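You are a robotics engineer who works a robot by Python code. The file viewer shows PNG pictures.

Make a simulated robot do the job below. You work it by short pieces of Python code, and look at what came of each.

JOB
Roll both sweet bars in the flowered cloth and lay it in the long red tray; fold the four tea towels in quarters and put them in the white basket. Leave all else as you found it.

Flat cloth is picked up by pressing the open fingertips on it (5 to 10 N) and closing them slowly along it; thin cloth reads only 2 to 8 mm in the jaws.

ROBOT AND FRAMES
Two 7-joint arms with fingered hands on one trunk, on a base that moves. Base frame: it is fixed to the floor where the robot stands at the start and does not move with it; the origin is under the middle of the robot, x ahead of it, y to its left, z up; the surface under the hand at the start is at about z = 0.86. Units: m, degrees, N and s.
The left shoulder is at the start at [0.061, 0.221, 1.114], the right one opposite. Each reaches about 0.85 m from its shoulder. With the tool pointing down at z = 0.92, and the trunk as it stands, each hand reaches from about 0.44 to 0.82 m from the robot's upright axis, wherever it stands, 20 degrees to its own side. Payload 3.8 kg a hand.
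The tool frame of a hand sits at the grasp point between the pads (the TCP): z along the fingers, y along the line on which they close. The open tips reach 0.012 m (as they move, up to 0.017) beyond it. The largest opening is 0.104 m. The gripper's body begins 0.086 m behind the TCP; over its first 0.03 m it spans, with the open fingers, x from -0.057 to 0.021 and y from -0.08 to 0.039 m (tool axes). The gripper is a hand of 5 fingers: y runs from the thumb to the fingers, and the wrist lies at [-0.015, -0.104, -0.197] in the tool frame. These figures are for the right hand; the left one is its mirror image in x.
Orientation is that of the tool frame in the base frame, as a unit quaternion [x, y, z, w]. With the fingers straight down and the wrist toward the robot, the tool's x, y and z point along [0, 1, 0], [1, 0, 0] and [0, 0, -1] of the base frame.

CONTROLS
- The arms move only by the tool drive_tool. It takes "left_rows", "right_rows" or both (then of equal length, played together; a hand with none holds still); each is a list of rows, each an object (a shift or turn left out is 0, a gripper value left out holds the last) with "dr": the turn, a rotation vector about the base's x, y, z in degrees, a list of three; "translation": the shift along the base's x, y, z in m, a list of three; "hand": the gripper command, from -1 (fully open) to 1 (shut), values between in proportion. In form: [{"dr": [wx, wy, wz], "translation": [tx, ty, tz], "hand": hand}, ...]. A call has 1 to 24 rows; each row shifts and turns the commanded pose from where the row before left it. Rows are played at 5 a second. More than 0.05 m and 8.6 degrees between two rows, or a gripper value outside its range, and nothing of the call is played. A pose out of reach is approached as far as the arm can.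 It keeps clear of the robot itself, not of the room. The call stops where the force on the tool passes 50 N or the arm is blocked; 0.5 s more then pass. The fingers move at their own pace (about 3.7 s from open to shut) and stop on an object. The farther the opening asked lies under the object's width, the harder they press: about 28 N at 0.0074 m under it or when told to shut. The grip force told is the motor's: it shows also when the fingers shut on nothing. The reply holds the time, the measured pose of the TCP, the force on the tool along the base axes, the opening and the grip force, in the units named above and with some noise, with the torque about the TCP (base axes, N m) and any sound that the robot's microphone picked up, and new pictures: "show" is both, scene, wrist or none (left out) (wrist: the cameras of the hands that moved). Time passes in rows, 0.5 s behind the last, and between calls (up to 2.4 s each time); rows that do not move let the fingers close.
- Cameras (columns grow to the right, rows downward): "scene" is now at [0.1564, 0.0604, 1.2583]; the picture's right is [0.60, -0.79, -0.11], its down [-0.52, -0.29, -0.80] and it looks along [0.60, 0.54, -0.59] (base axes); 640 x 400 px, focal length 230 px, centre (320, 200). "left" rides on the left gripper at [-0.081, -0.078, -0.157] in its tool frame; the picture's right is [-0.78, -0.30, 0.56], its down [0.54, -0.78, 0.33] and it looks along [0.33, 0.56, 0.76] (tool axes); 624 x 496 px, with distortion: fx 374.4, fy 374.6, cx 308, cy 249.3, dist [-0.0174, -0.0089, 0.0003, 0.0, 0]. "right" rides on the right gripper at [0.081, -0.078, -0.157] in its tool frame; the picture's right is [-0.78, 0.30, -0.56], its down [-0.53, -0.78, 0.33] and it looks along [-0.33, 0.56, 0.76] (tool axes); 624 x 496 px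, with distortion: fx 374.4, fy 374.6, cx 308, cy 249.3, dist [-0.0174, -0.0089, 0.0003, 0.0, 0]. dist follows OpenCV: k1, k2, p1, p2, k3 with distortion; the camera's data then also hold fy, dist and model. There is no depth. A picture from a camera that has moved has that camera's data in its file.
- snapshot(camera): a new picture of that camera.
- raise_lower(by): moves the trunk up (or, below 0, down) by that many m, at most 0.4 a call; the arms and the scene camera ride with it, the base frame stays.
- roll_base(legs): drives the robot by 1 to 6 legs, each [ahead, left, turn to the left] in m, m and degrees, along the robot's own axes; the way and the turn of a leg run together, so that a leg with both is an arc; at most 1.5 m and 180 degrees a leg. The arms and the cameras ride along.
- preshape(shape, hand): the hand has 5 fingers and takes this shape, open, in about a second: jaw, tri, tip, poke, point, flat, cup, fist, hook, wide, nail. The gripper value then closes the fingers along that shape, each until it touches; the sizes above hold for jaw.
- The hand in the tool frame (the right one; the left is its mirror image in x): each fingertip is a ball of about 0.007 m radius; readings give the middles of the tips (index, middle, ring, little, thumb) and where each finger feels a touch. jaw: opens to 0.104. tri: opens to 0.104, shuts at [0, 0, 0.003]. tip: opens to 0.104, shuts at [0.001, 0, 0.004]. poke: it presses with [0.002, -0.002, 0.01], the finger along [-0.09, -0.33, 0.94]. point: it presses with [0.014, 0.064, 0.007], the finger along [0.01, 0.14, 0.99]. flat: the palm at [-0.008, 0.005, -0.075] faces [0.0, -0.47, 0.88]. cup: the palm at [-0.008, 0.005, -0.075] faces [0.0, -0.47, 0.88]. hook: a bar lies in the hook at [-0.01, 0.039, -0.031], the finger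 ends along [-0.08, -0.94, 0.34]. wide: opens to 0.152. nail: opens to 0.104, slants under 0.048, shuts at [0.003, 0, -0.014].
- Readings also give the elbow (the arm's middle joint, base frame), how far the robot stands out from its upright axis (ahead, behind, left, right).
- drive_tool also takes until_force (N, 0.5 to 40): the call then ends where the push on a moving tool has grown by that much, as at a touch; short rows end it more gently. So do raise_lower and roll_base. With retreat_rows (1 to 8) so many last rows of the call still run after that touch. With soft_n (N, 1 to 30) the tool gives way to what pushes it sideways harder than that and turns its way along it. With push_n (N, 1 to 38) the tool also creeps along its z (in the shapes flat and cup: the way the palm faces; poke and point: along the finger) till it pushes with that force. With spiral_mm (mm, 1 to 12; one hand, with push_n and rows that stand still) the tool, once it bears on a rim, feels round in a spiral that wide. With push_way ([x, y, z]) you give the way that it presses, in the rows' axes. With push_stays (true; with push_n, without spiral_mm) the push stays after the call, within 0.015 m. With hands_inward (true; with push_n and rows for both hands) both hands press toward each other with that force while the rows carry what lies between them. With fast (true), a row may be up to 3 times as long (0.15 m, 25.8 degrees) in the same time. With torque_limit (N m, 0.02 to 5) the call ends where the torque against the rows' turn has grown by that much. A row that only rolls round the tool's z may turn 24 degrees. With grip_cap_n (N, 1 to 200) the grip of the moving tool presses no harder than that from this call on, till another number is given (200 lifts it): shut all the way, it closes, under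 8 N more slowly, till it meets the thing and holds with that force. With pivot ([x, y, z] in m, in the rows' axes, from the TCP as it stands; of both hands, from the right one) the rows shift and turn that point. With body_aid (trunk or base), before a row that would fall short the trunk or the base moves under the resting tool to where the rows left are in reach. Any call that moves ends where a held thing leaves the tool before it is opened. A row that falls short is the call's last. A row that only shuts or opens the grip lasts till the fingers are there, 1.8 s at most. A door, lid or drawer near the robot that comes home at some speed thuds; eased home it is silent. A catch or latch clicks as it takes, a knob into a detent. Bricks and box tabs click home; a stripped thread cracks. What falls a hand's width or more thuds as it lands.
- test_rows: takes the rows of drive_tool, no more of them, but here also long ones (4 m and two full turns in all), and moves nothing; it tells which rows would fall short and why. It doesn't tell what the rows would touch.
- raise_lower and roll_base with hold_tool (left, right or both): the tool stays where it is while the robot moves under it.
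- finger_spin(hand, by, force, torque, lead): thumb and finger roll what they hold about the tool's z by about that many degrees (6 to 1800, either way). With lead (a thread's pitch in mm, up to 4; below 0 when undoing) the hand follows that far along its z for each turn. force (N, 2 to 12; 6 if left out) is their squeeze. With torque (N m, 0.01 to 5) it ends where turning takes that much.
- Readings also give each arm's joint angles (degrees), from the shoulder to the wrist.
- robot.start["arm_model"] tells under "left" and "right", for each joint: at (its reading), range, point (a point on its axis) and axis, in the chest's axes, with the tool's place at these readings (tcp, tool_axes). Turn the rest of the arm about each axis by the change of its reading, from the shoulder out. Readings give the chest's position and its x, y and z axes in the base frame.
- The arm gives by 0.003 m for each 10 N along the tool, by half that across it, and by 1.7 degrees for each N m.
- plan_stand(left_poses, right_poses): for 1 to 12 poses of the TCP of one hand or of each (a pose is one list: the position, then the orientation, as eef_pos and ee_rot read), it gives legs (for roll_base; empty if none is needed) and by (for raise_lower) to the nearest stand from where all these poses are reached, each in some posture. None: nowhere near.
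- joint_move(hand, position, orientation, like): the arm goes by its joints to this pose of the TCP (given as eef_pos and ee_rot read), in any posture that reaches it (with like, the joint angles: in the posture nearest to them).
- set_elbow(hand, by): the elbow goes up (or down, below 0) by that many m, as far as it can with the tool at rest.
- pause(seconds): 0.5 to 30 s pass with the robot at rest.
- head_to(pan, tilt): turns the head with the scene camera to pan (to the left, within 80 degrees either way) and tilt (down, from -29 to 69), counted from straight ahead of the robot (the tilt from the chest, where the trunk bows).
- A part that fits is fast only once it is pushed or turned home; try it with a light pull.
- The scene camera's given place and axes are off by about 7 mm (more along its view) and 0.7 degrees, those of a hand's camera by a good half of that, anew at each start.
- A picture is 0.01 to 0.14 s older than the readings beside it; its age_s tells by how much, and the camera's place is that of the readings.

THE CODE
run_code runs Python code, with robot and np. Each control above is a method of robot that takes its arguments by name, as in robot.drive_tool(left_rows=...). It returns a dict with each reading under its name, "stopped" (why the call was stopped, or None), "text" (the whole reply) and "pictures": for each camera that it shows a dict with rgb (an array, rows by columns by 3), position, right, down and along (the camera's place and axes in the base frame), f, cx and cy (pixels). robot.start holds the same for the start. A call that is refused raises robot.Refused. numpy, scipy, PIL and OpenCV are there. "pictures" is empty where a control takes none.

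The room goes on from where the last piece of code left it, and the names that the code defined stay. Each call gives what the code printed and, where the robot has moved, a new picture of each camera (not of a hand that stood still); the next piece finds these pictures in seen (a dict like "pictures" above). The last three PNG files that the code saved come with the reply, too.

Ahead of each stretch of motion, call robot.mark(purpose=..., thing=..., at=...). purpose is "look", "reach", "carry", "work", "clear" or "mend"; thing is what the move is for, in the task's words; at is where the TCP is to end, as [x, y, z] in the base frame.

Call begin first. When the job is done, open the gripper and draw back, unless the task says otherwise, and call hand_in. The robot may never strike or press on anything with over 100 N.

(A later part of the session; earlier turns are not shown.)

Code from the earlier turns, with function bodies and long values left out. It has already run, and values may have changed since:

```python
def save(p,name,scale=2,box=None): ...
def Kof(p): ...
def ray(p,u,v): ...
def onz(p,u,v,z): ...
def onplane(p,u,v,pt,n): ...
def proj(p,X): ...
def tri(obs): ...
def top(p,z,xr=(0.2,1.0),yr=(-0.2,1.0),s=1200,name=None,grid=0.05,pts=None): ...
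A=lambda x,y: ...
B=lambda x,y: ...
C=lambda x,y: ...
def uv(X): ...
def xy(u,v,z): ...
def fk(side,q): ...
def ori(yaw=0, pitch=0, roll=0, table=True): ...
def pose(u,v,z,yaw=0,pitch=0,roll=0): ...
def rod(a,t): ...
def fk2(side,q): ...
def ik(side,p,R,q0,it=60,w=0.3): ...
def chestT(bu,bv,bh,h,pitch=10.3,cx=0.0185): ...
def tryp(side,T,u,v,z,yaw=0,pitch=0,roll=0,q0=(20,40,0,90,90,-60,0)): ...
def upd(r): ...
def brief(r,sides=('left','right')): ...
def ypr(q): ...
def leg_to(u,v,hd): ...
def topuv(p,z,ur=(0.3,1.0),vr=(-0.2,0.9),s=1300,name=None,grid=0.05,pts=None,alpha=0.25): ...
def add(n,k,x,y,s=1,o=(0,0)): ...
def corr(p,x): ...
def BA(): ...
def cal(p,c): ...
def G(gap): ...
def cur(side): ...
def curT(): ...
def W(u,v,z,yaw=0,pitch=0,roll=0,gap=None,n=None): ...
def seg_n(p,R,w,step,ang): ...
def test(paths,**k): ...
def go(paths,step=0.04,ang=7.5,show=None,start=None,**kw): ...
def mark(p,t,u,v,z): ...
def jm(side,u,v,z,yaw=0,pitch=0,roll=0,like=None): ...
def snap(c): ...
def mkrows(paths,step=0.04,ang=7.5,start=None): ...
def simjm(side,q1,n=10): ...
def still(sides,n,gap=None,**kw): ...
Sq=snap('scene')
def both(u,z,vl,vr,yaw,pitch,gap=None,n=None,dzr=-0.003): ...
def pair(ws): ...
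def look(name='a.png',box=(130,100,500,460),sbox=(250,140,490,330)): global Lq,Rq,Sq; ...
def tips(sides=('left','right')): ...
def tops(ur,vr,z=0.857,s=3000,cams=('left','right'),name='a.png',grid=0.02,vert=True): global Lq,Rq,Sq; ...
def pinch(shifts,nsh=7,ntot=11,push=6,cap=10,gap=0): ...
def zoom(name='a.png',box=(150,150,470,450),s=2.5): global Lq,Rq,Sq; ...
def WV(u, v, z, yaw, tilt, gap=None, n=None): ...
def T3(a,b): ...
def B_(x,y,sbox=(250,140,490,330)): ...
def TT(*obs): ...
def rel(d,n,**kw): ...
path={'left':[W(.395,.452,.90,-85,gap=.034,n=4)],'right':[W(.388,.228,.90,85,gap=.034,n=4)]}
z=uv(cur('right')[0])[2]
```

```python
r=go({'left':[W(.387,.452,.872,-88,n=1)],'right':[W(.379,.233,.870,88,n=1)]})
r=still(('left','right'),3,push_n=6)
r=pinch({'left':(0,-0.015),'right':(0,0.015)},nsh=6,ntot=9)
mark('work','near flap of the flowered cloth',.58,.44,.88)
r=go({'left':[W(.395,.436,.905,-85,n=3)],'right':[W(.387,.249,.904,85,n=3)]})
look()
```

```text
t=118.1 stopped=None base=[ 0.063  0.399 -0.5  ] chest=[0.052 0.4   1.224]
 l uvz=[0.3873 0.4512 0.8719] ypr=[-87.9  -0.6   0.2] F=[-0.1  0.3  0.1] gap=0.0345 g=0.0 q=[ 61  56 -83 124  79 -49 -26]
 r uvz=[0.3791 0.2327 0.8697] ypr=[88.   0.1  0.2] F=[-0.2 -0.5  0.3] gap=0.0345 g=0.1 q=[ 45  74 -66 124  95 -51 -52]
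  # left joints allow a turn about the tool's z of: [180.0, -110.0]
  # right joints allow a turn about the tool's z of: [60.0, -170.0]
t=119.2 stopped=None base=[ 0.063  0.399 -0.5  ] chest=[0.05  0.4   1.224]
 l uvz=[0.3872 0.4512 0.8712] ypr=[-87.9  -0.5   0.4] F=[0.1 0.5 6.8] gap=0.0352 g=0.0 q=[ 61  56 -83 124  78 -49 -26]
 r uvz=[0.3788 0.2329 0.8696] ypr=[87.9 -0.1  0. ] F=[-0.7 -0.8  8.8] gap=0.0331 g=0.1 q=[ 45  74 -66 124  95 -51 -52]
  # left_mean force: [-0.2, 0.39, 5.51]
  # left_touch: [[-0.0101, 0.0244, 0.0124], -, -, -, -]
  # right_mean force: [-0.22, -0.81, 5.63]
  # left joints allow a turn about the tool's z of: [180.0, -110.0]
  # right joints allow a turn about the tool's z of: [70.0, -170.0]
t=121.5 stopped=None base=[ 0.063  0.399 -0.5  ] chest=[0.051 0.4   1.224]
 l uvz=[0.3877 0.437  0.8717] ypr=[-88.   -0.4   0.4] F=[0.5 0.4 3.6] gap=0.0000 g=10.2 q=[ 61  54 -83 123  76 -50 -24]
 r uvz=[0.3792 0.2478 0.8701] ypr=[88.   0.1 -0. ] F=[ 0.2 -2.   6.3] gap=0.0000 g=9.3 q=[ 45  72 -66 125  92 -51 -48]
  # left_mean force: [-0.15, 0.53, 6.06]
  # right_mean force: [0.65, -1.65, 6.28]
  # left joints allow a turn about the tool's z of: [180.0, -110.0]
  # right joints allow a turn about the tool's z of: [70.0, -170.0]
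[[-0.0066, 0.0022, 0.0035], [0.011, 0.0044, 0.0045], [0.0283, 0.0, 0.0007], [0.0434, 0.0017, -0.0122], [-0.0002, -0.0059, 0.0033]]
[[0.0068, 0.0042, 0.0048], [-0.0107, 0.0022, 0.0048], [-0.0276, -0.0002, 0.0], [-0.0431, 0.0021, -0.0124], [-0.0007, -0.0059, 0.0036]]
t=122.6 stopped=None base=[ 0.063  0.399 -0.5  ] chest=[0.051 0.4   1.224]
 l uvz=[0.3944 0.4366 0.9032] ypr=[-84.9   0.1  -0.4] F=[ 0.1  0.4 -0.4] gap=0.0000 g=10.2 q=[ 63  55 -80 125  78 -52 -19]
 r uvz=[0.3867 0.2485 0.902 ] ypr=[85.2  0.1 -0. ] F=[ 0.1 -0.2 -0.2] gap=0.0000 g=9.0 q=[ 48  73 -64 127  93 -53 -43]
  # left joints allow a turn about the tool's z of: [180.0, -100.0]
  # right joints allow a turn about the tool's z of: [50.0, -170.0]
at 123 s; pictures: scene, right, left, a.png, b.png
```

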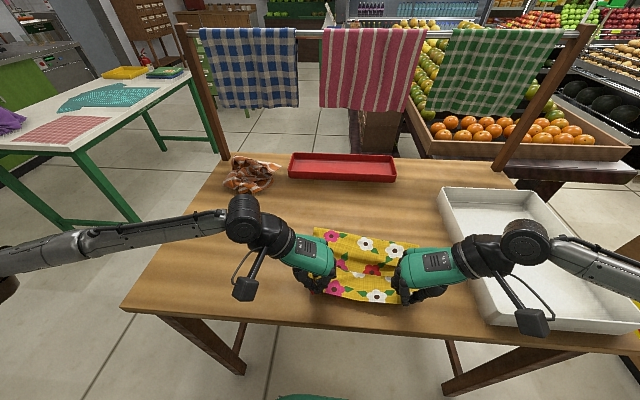

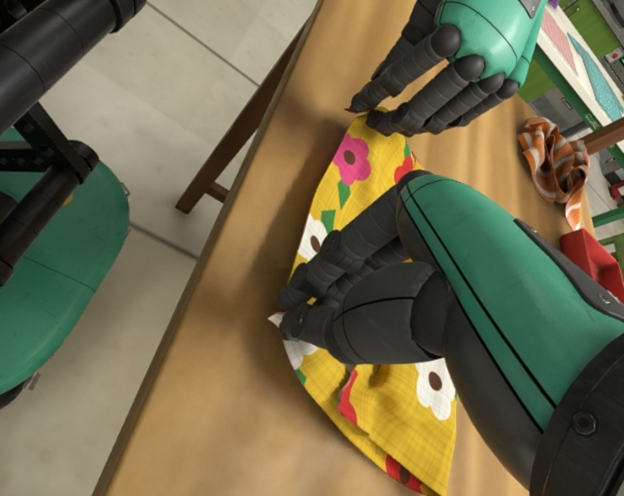

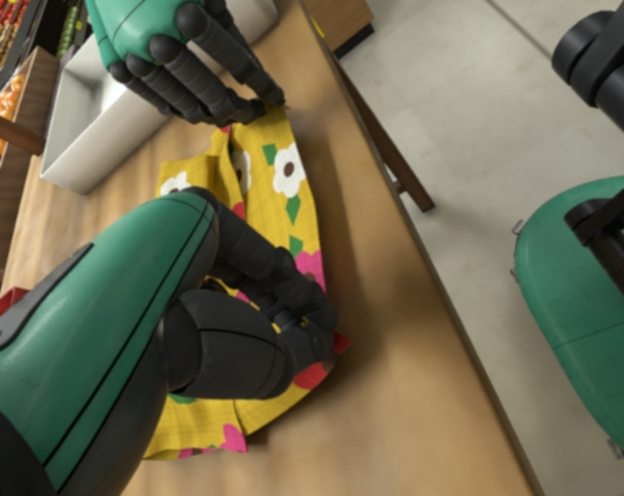

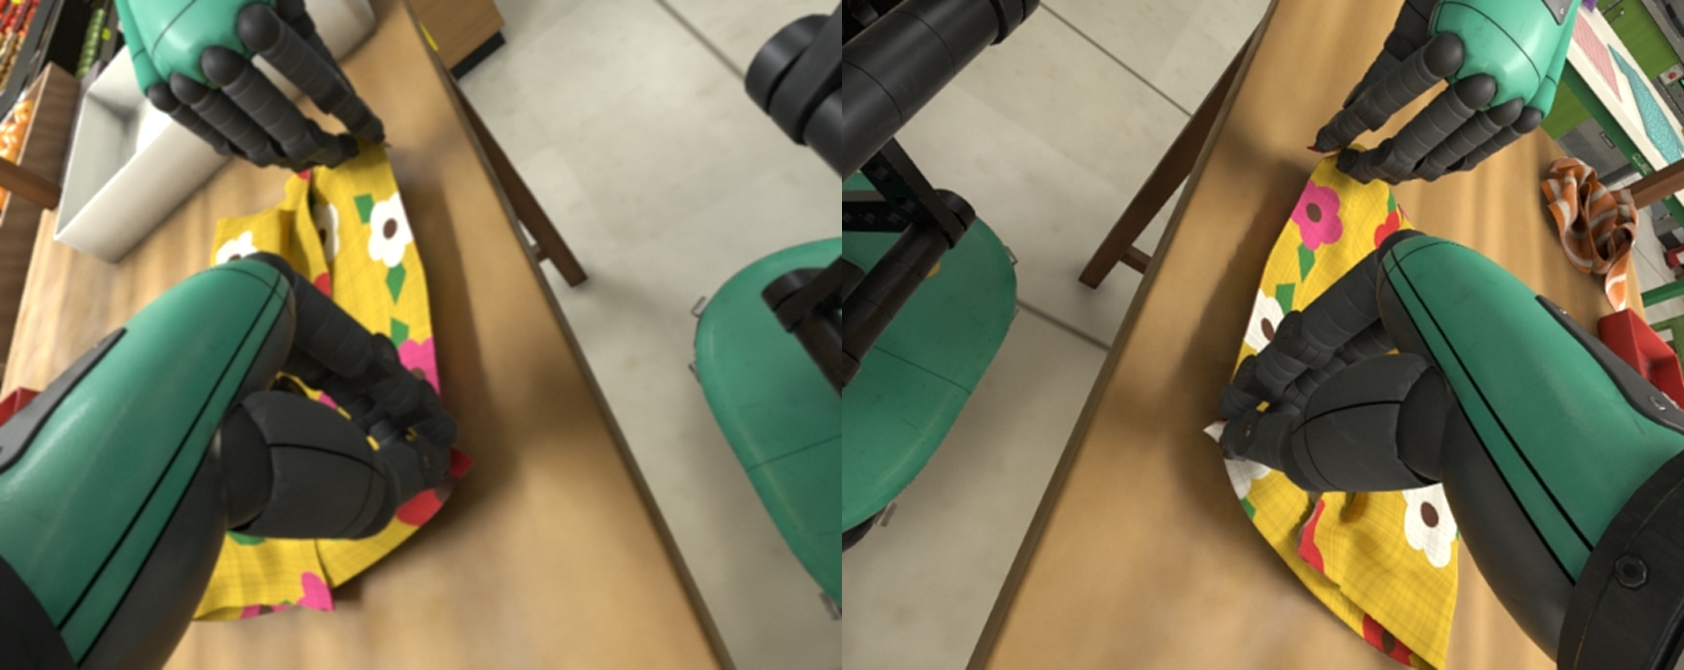

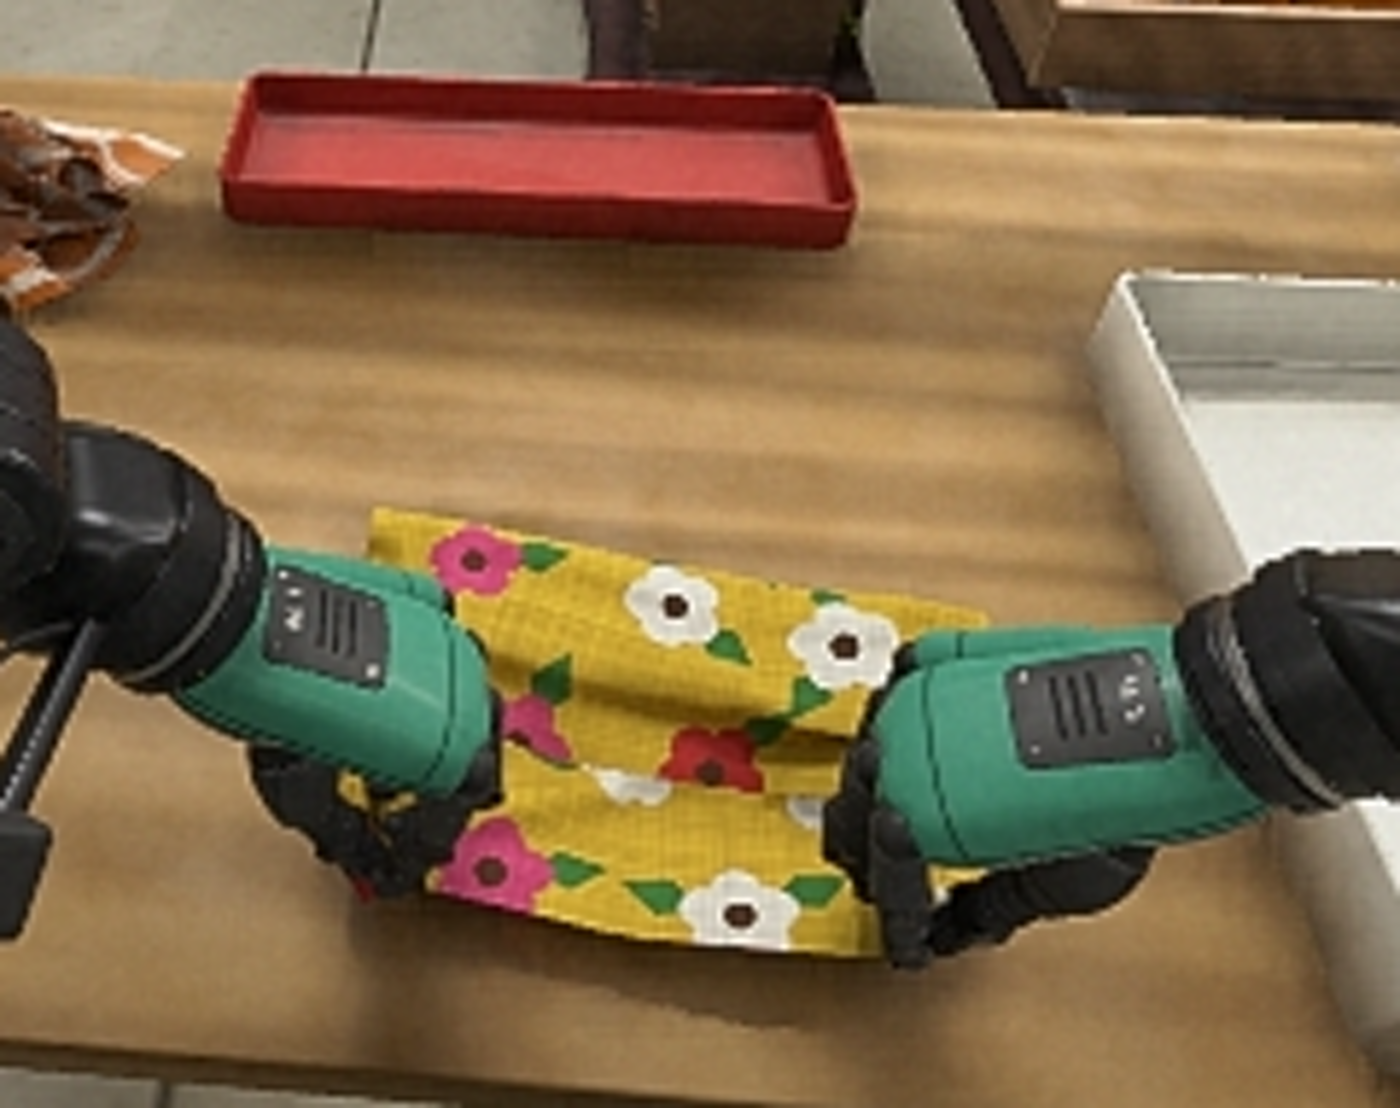

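```python
path={'left':[WV(.43,.438,.945,-85,-2,n=3),WV(.495,.439,.97,-84,-5,n=3),WV(.548,.439,.947,-82,-9,n=3),WV(.575,.439,.905,-80,-12,n=3)],
      'right':[WV(.415,.245,.945,85,-2,n=3),WV(.475,.243,.972,84,-5,n=3),WV(.532,.242,.948,82,-9,n=3),WV(.56,.242,.905,80,-12,n=3)]}
test(path); r=go(path); look()
```

```text
12 rows: every row is in reach
left fingertips at the last pose, as now bent (base frame): [[0.469, 0.541, 0.902], [0.487, 0.545, 0.897], [0.501, 0.556, 0.898], [0.517, 0.56, 0.908], [0.473, 0.55, 0.902]]
right fingertips at the last pose, as now bent (base frame): [[0.492, 0.355, 0.901], [0.51, 0.353, 0.897], [0.527, 0.351, 0.898], [0.544, 0.354, 0.907], [0.499, 0.344, 0.901]]
t=125.6 stopped=None base=[ 0.063  0.399 -0.5  ] chest=[0.052 0.4   1.224]
 l uvz=[0.5757 0.439  0.9046] ypr=[-80.1  -1.9 -11.8] F=[-0.3 -0.   0. ] gap=0.0000 g=10.2 q=[ 70  29 -73  71 101 -68 -42]
 r uvz=[0.5599 0.2434 0.9041] ypr=[80.4 -1.9 12. ] F=[-1.3  0.3 -0.4] gap=0.0000 g=9.8 q=[ 63  41 -62  76 101 -77 -52]
  # left joints allow a turn about the tool's z of: [40.0, -180.0]
  # right joints allow a turn about the tool's z of: [220.0, -60.0]
at 126 s; pictures: scene, right, left, a.png, b.png
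```

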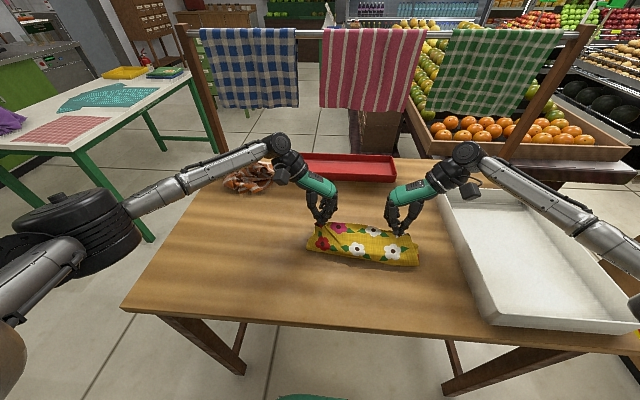

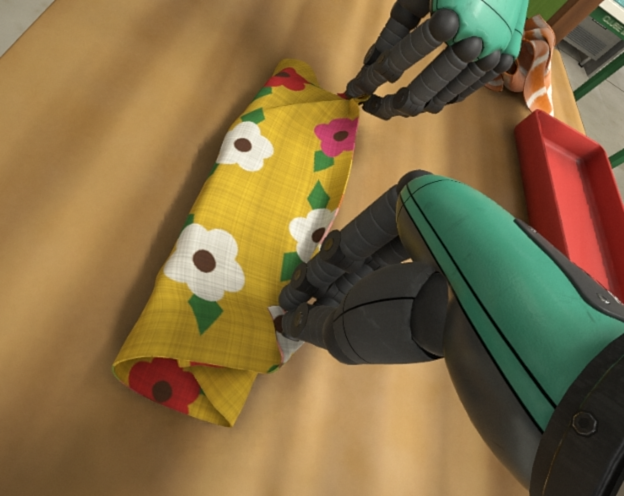

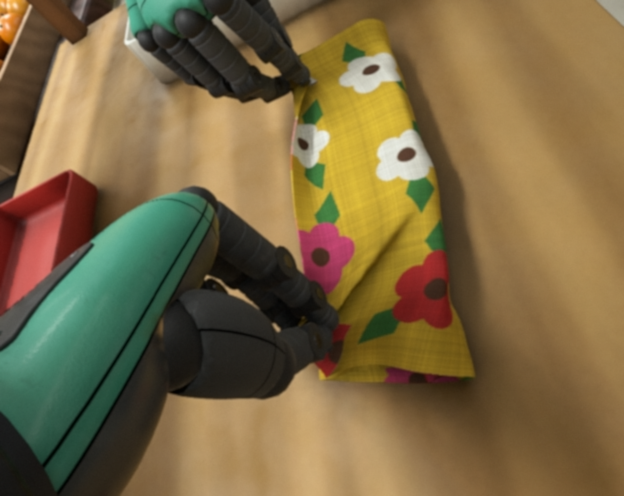

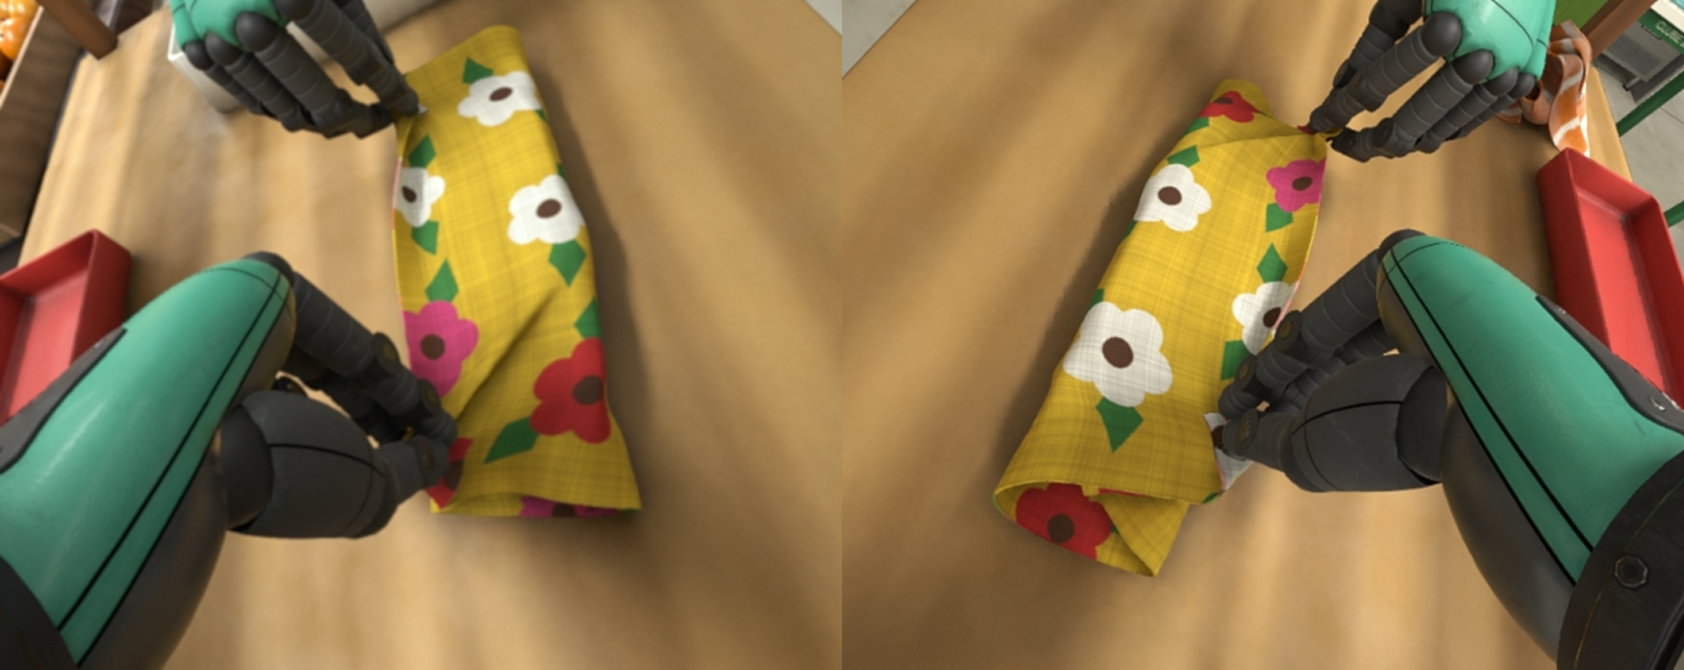

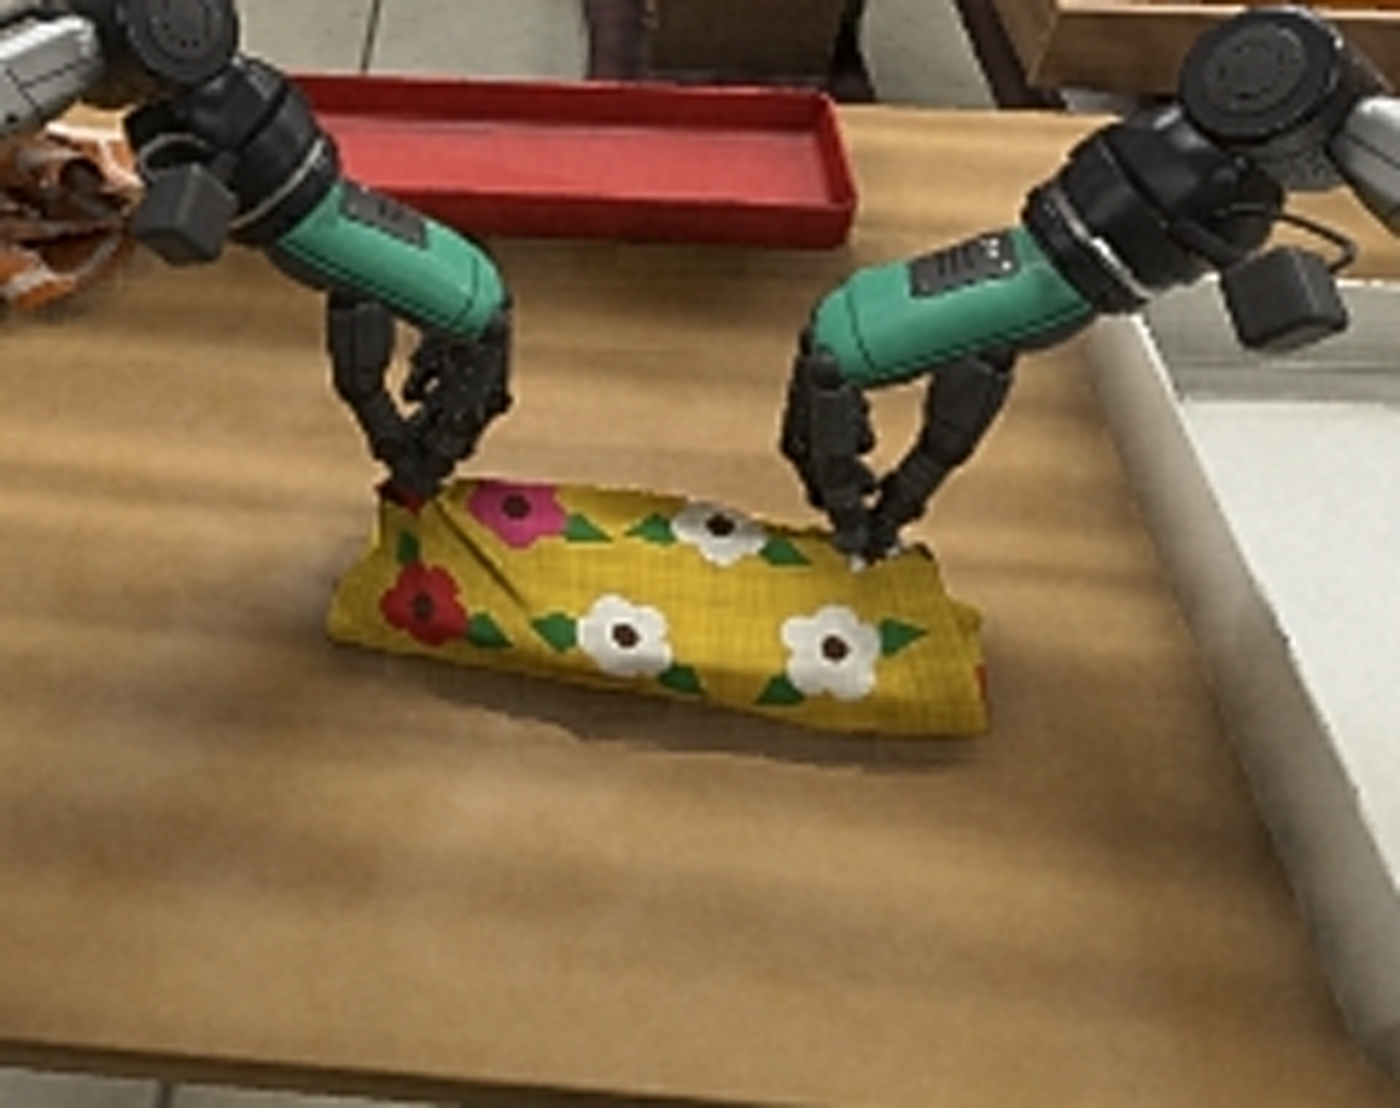

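```python
print(T3((406,154),(243,145)),T3((371,70),(204,260)))
path={'left':[WV(.59,.44,.892,-80,-12,n=2),WV(.603,.44,.882,-80,-12,n=3)],'right':[WV(.578,.241,.892,80,-12,n=2),WV(.595,.241,.882,80,-12,n=3)]}
r=go(path); look()
```

```text
(array([0.5009, 0.3456, 0.8898]), [0.0001, 0.0001]) (array([0.5018, 0.2605, 0.8895]), [0.0, 0.0])
t=127.1 stopped=None base=[ 0.063  0.399 -0.5  ] chest=[0.051 0.4   1.224]
 l uvz=[0.602  0.4396 0.8829] ypr=[-80.1  -1.9 -11.7] F=[-0.1  0.   1.2] gap=0.0000 g=9.6 q=[ 70  23 -72  59 102 -70 -50]
 r uvz=[0.5947 0.2409 0.8839] ypr=[79.9 -2.4 11.7] F=[-1.5  0.1  1.7] gap=0.0000 g=10.0 q=[ 65  33 -63  61 100 -78 -58]
  # left joints allow a turn about the tool's z of: [20.0, -160.0]
  # right joints allow a turn about the tool's z of: [190.0, -30.0]
at 127 s; pictures: scene, right, left, a.png, b.png
```

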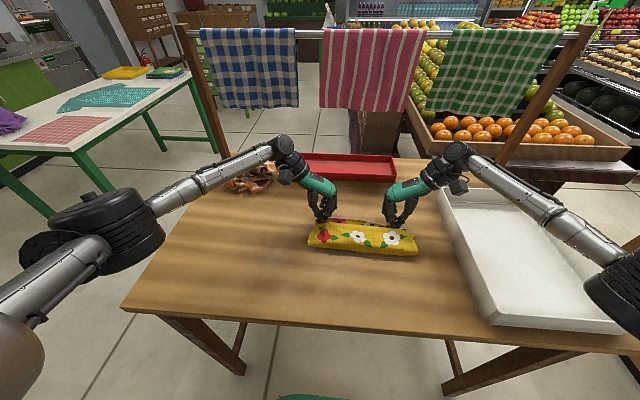

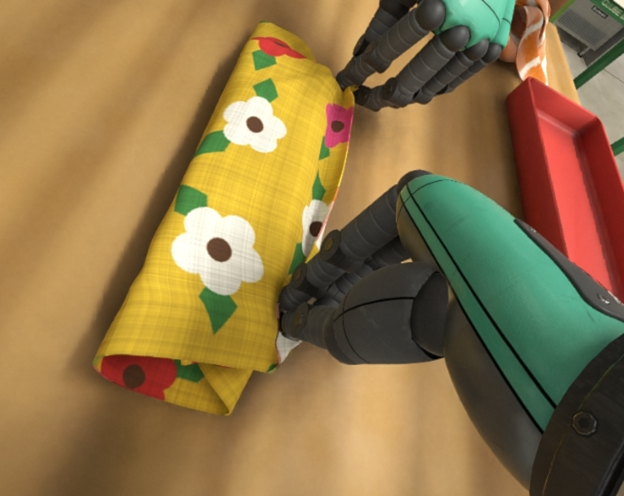

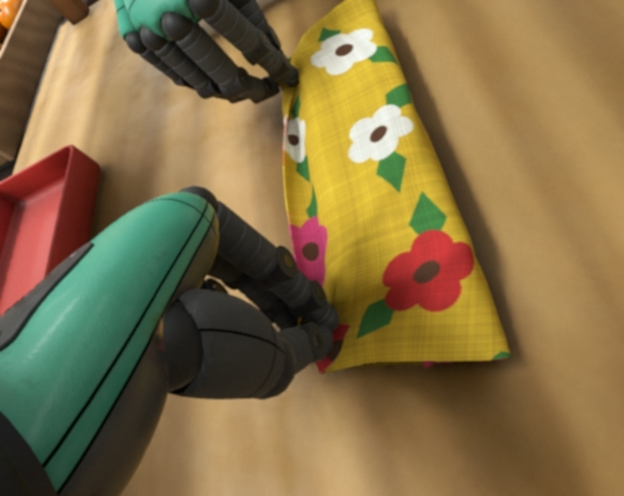

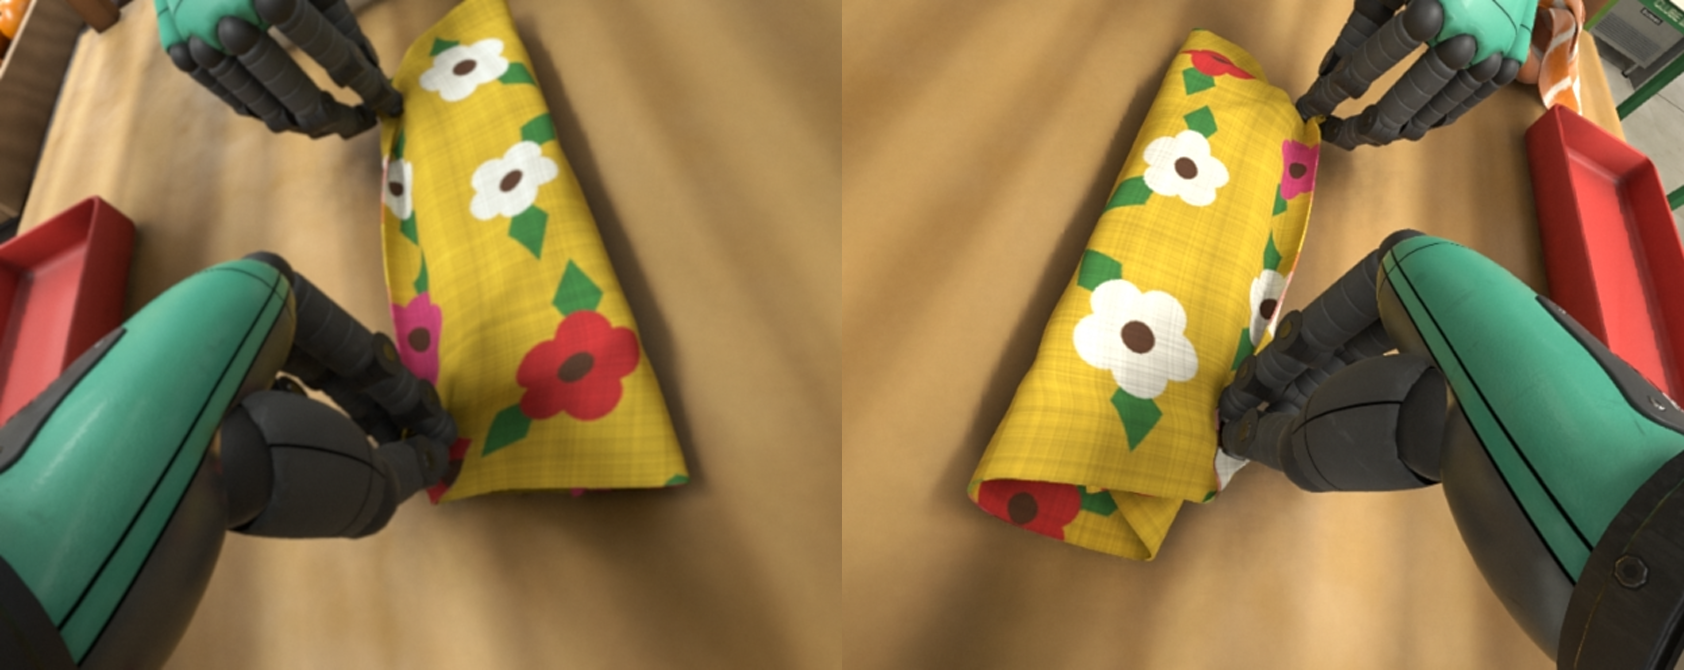

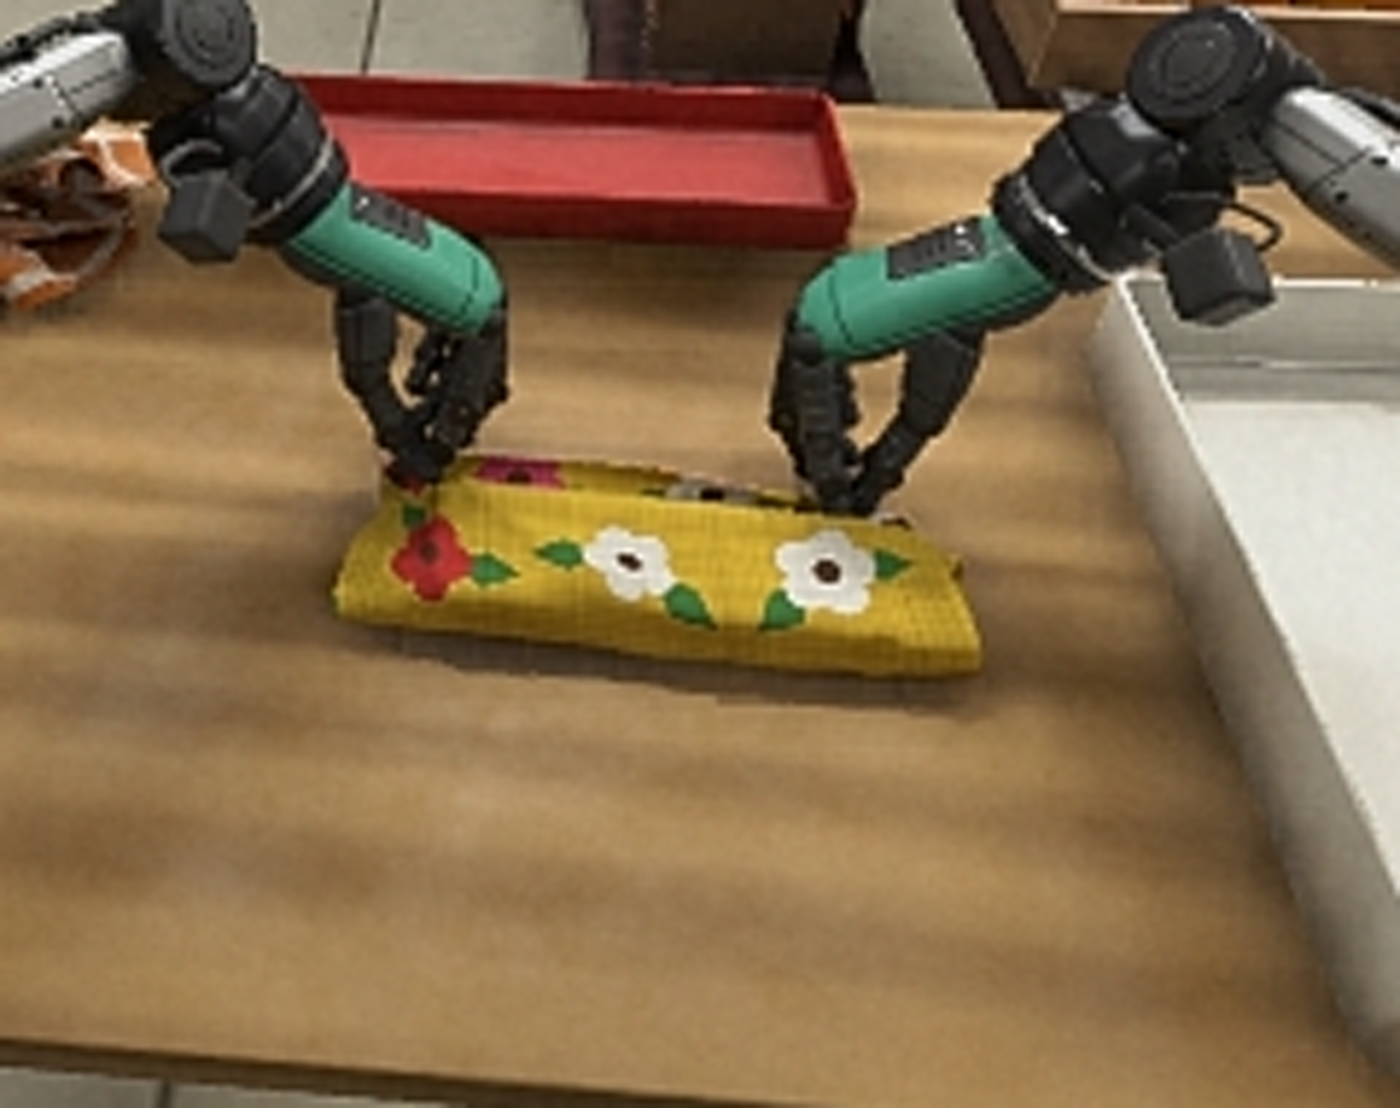

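```python
print(T3((378,134),(255,125)),T3((343,50),(219,250)),T3((311,251),(337,126)),T3((293,139),(316,228)))
tops((0.47,0.65),(0.17,0.51),z=0.885,s=3500,grid=0.01,cams=('left','right'))
topuv(Sq,0.86,(0.45,0.65),(0.17,0.51),3500,grid=0.01,name='b.png')
```

```text
(array([0.5395, 0.3426, 0.8886]), [0.0001, 0.0001]) (array([0.5423, 0.2565, 0.8883]), [0.0002, 0.0002]) (array([0.5971, 0.3918, 0.8709]), [0.0004, 0.0004]) (array([0.595 , 0.2996, 0.8712]), [0.0003, 0.0003])
at 127 s; pictures: a.png, b.png
```

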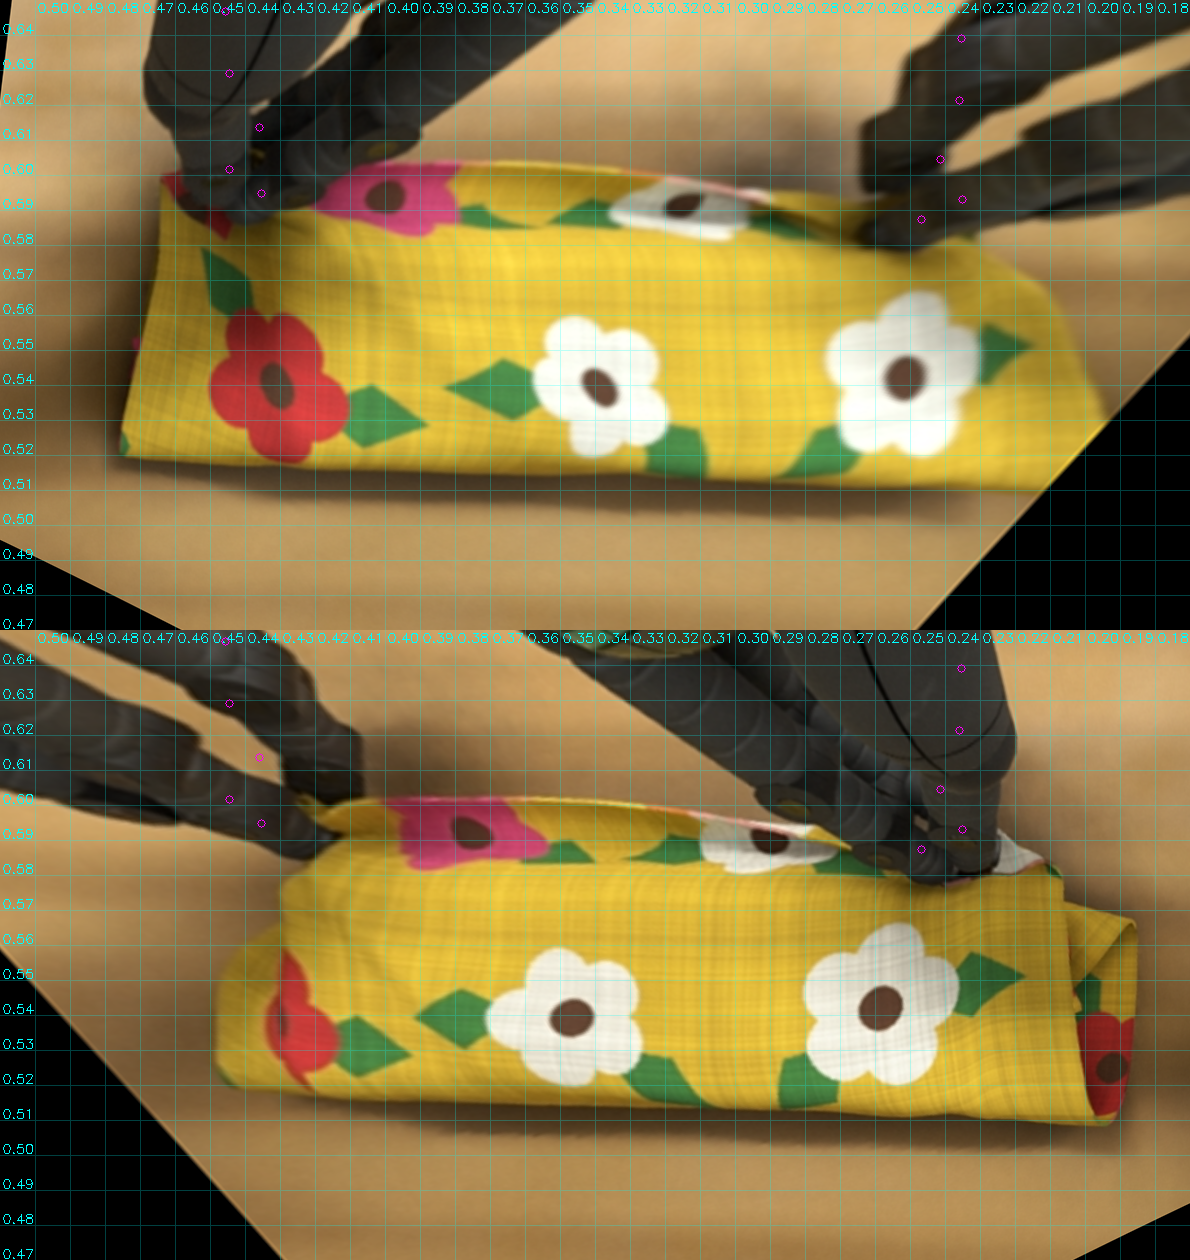

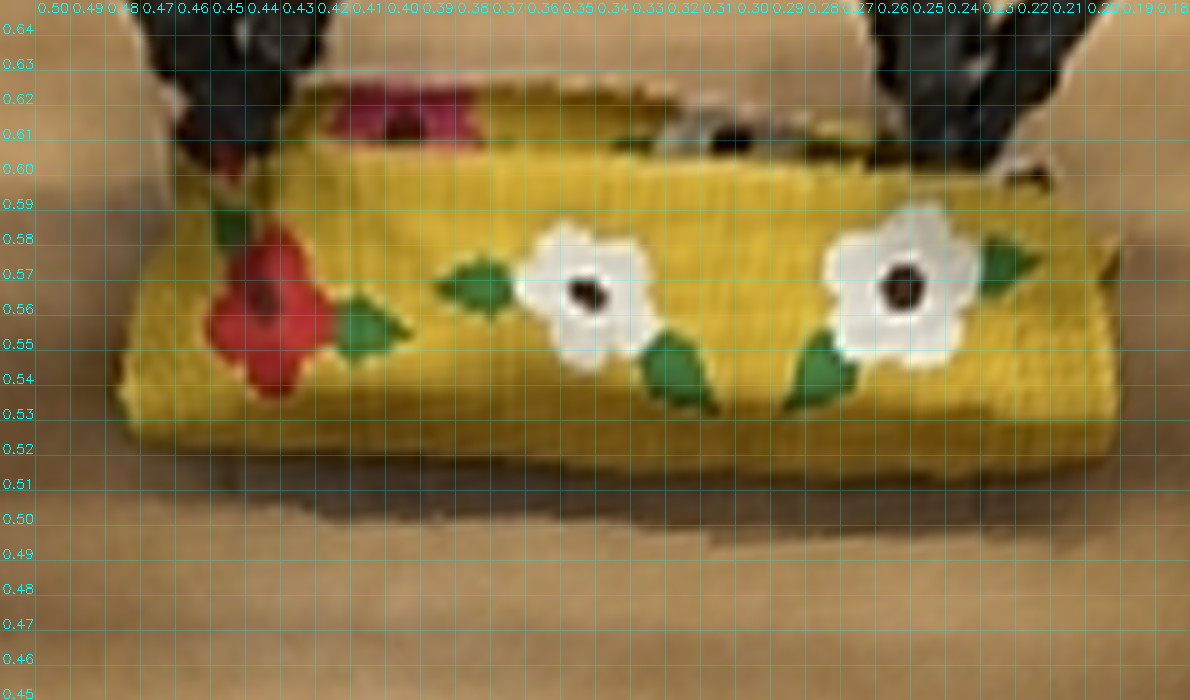

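```python
mark('clear','flowered roll',.61,.445,.92)
path={'left':[WV(.607,.445,.881,-80,-12,gap=.024,n=4),WV(.612,.447,.92,-76,-8,n=3)],'right':[WV(.60,.236,.881,80,-12,gap=.024,n=4),WV(.605,.234,.92,76,-8,n=3)]}
r=go(path)
mark('reach','flowered roll',.55,.333,.875)
path={'left':[W(.58,.40,.945,-40,gap=.104,n=5),W(.551,.333,.93,1.5,n=7)],'right':[W(.57,.16,.99,55,n=5),W(.52,.08,1.03,35,n=7)]}
test(path); r=go(path); look()
topuv(Sq,0.875,(0.45,0.65),(0.17,0.51),3500,grid=0.01,name='c.png',pts=tips(('left',)))
```

```text
t=129.0 stopped=None base=[ 0.063  0.399 -0.5  ] chest=[0.051 0.4   1.224]
 l uvz=[0.6126 0.4475 0.919 ] ypr=[-76.3  -2.1  -7.9] F=[0. 0. 0.] gap=0.0237 g=0.0 q=[ 74  28 -74  67 100 -67 -43]
 r uvz=[0.6054 0.2333 0.9193] ypr=[76.1 -1.8  7.8] F=[-0.4 -0.   0.5] gap=0.0246 g=0.1 q=[ 67  38 -63  69 100 -75 -53]
  # left joints allow a turn about the tool's z of: [40.0, -170.0]
  # right joints allow a turn about the tool's z of: [200.0, -40.0]
12 rows: every row is in reach
left fingertips at the last pose, as now bent (base frame): [[0.493, 0.435, 0.927], [0.49, 0.452, 0.927], [0.485, 0.469, 0.931], [0.484, 0.484, 0.943], [0.454, 0.432, 0.928]]
right fingertips at the last pose, as now bent (base frame): [[0.502, 0.201, 1.025], [0.514, 0.189, 1.025], [0.527, 0.178, 1.029], [0.54, 0.17, 1.041], [0.48, 0.169, 1.026]]
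t=132.1 stopped=None base=[ 0.063  0.399 -0.5  ] chest=[0.052 0.4   1.223]
 l uvz=[0.5514 0.3332 0.9302] ypr=[ 1.5 -0.1 -0.1] F=[-0.1  0.2  0.1] gap=0.1030 g=0.1 q=[ 75  15 -85  97  35 -87  83]
 r uvz=[0.5206 0.0809 1.0292] ypr=[35.1 -0.3  0. ] F=[-0.2 -0.8  0.3] gap=0.0246 g=0.2 q=[ 60  85 -53 113  94 -57 -10]
  # left joints allow a turn about the tool's z of: [150.0, -90.0]
  # right joints allow a turn about the tool's z of: [170.0, -160.0]
at 132 s; pictures: scene, right, left, a.png, b.png, c.png
```

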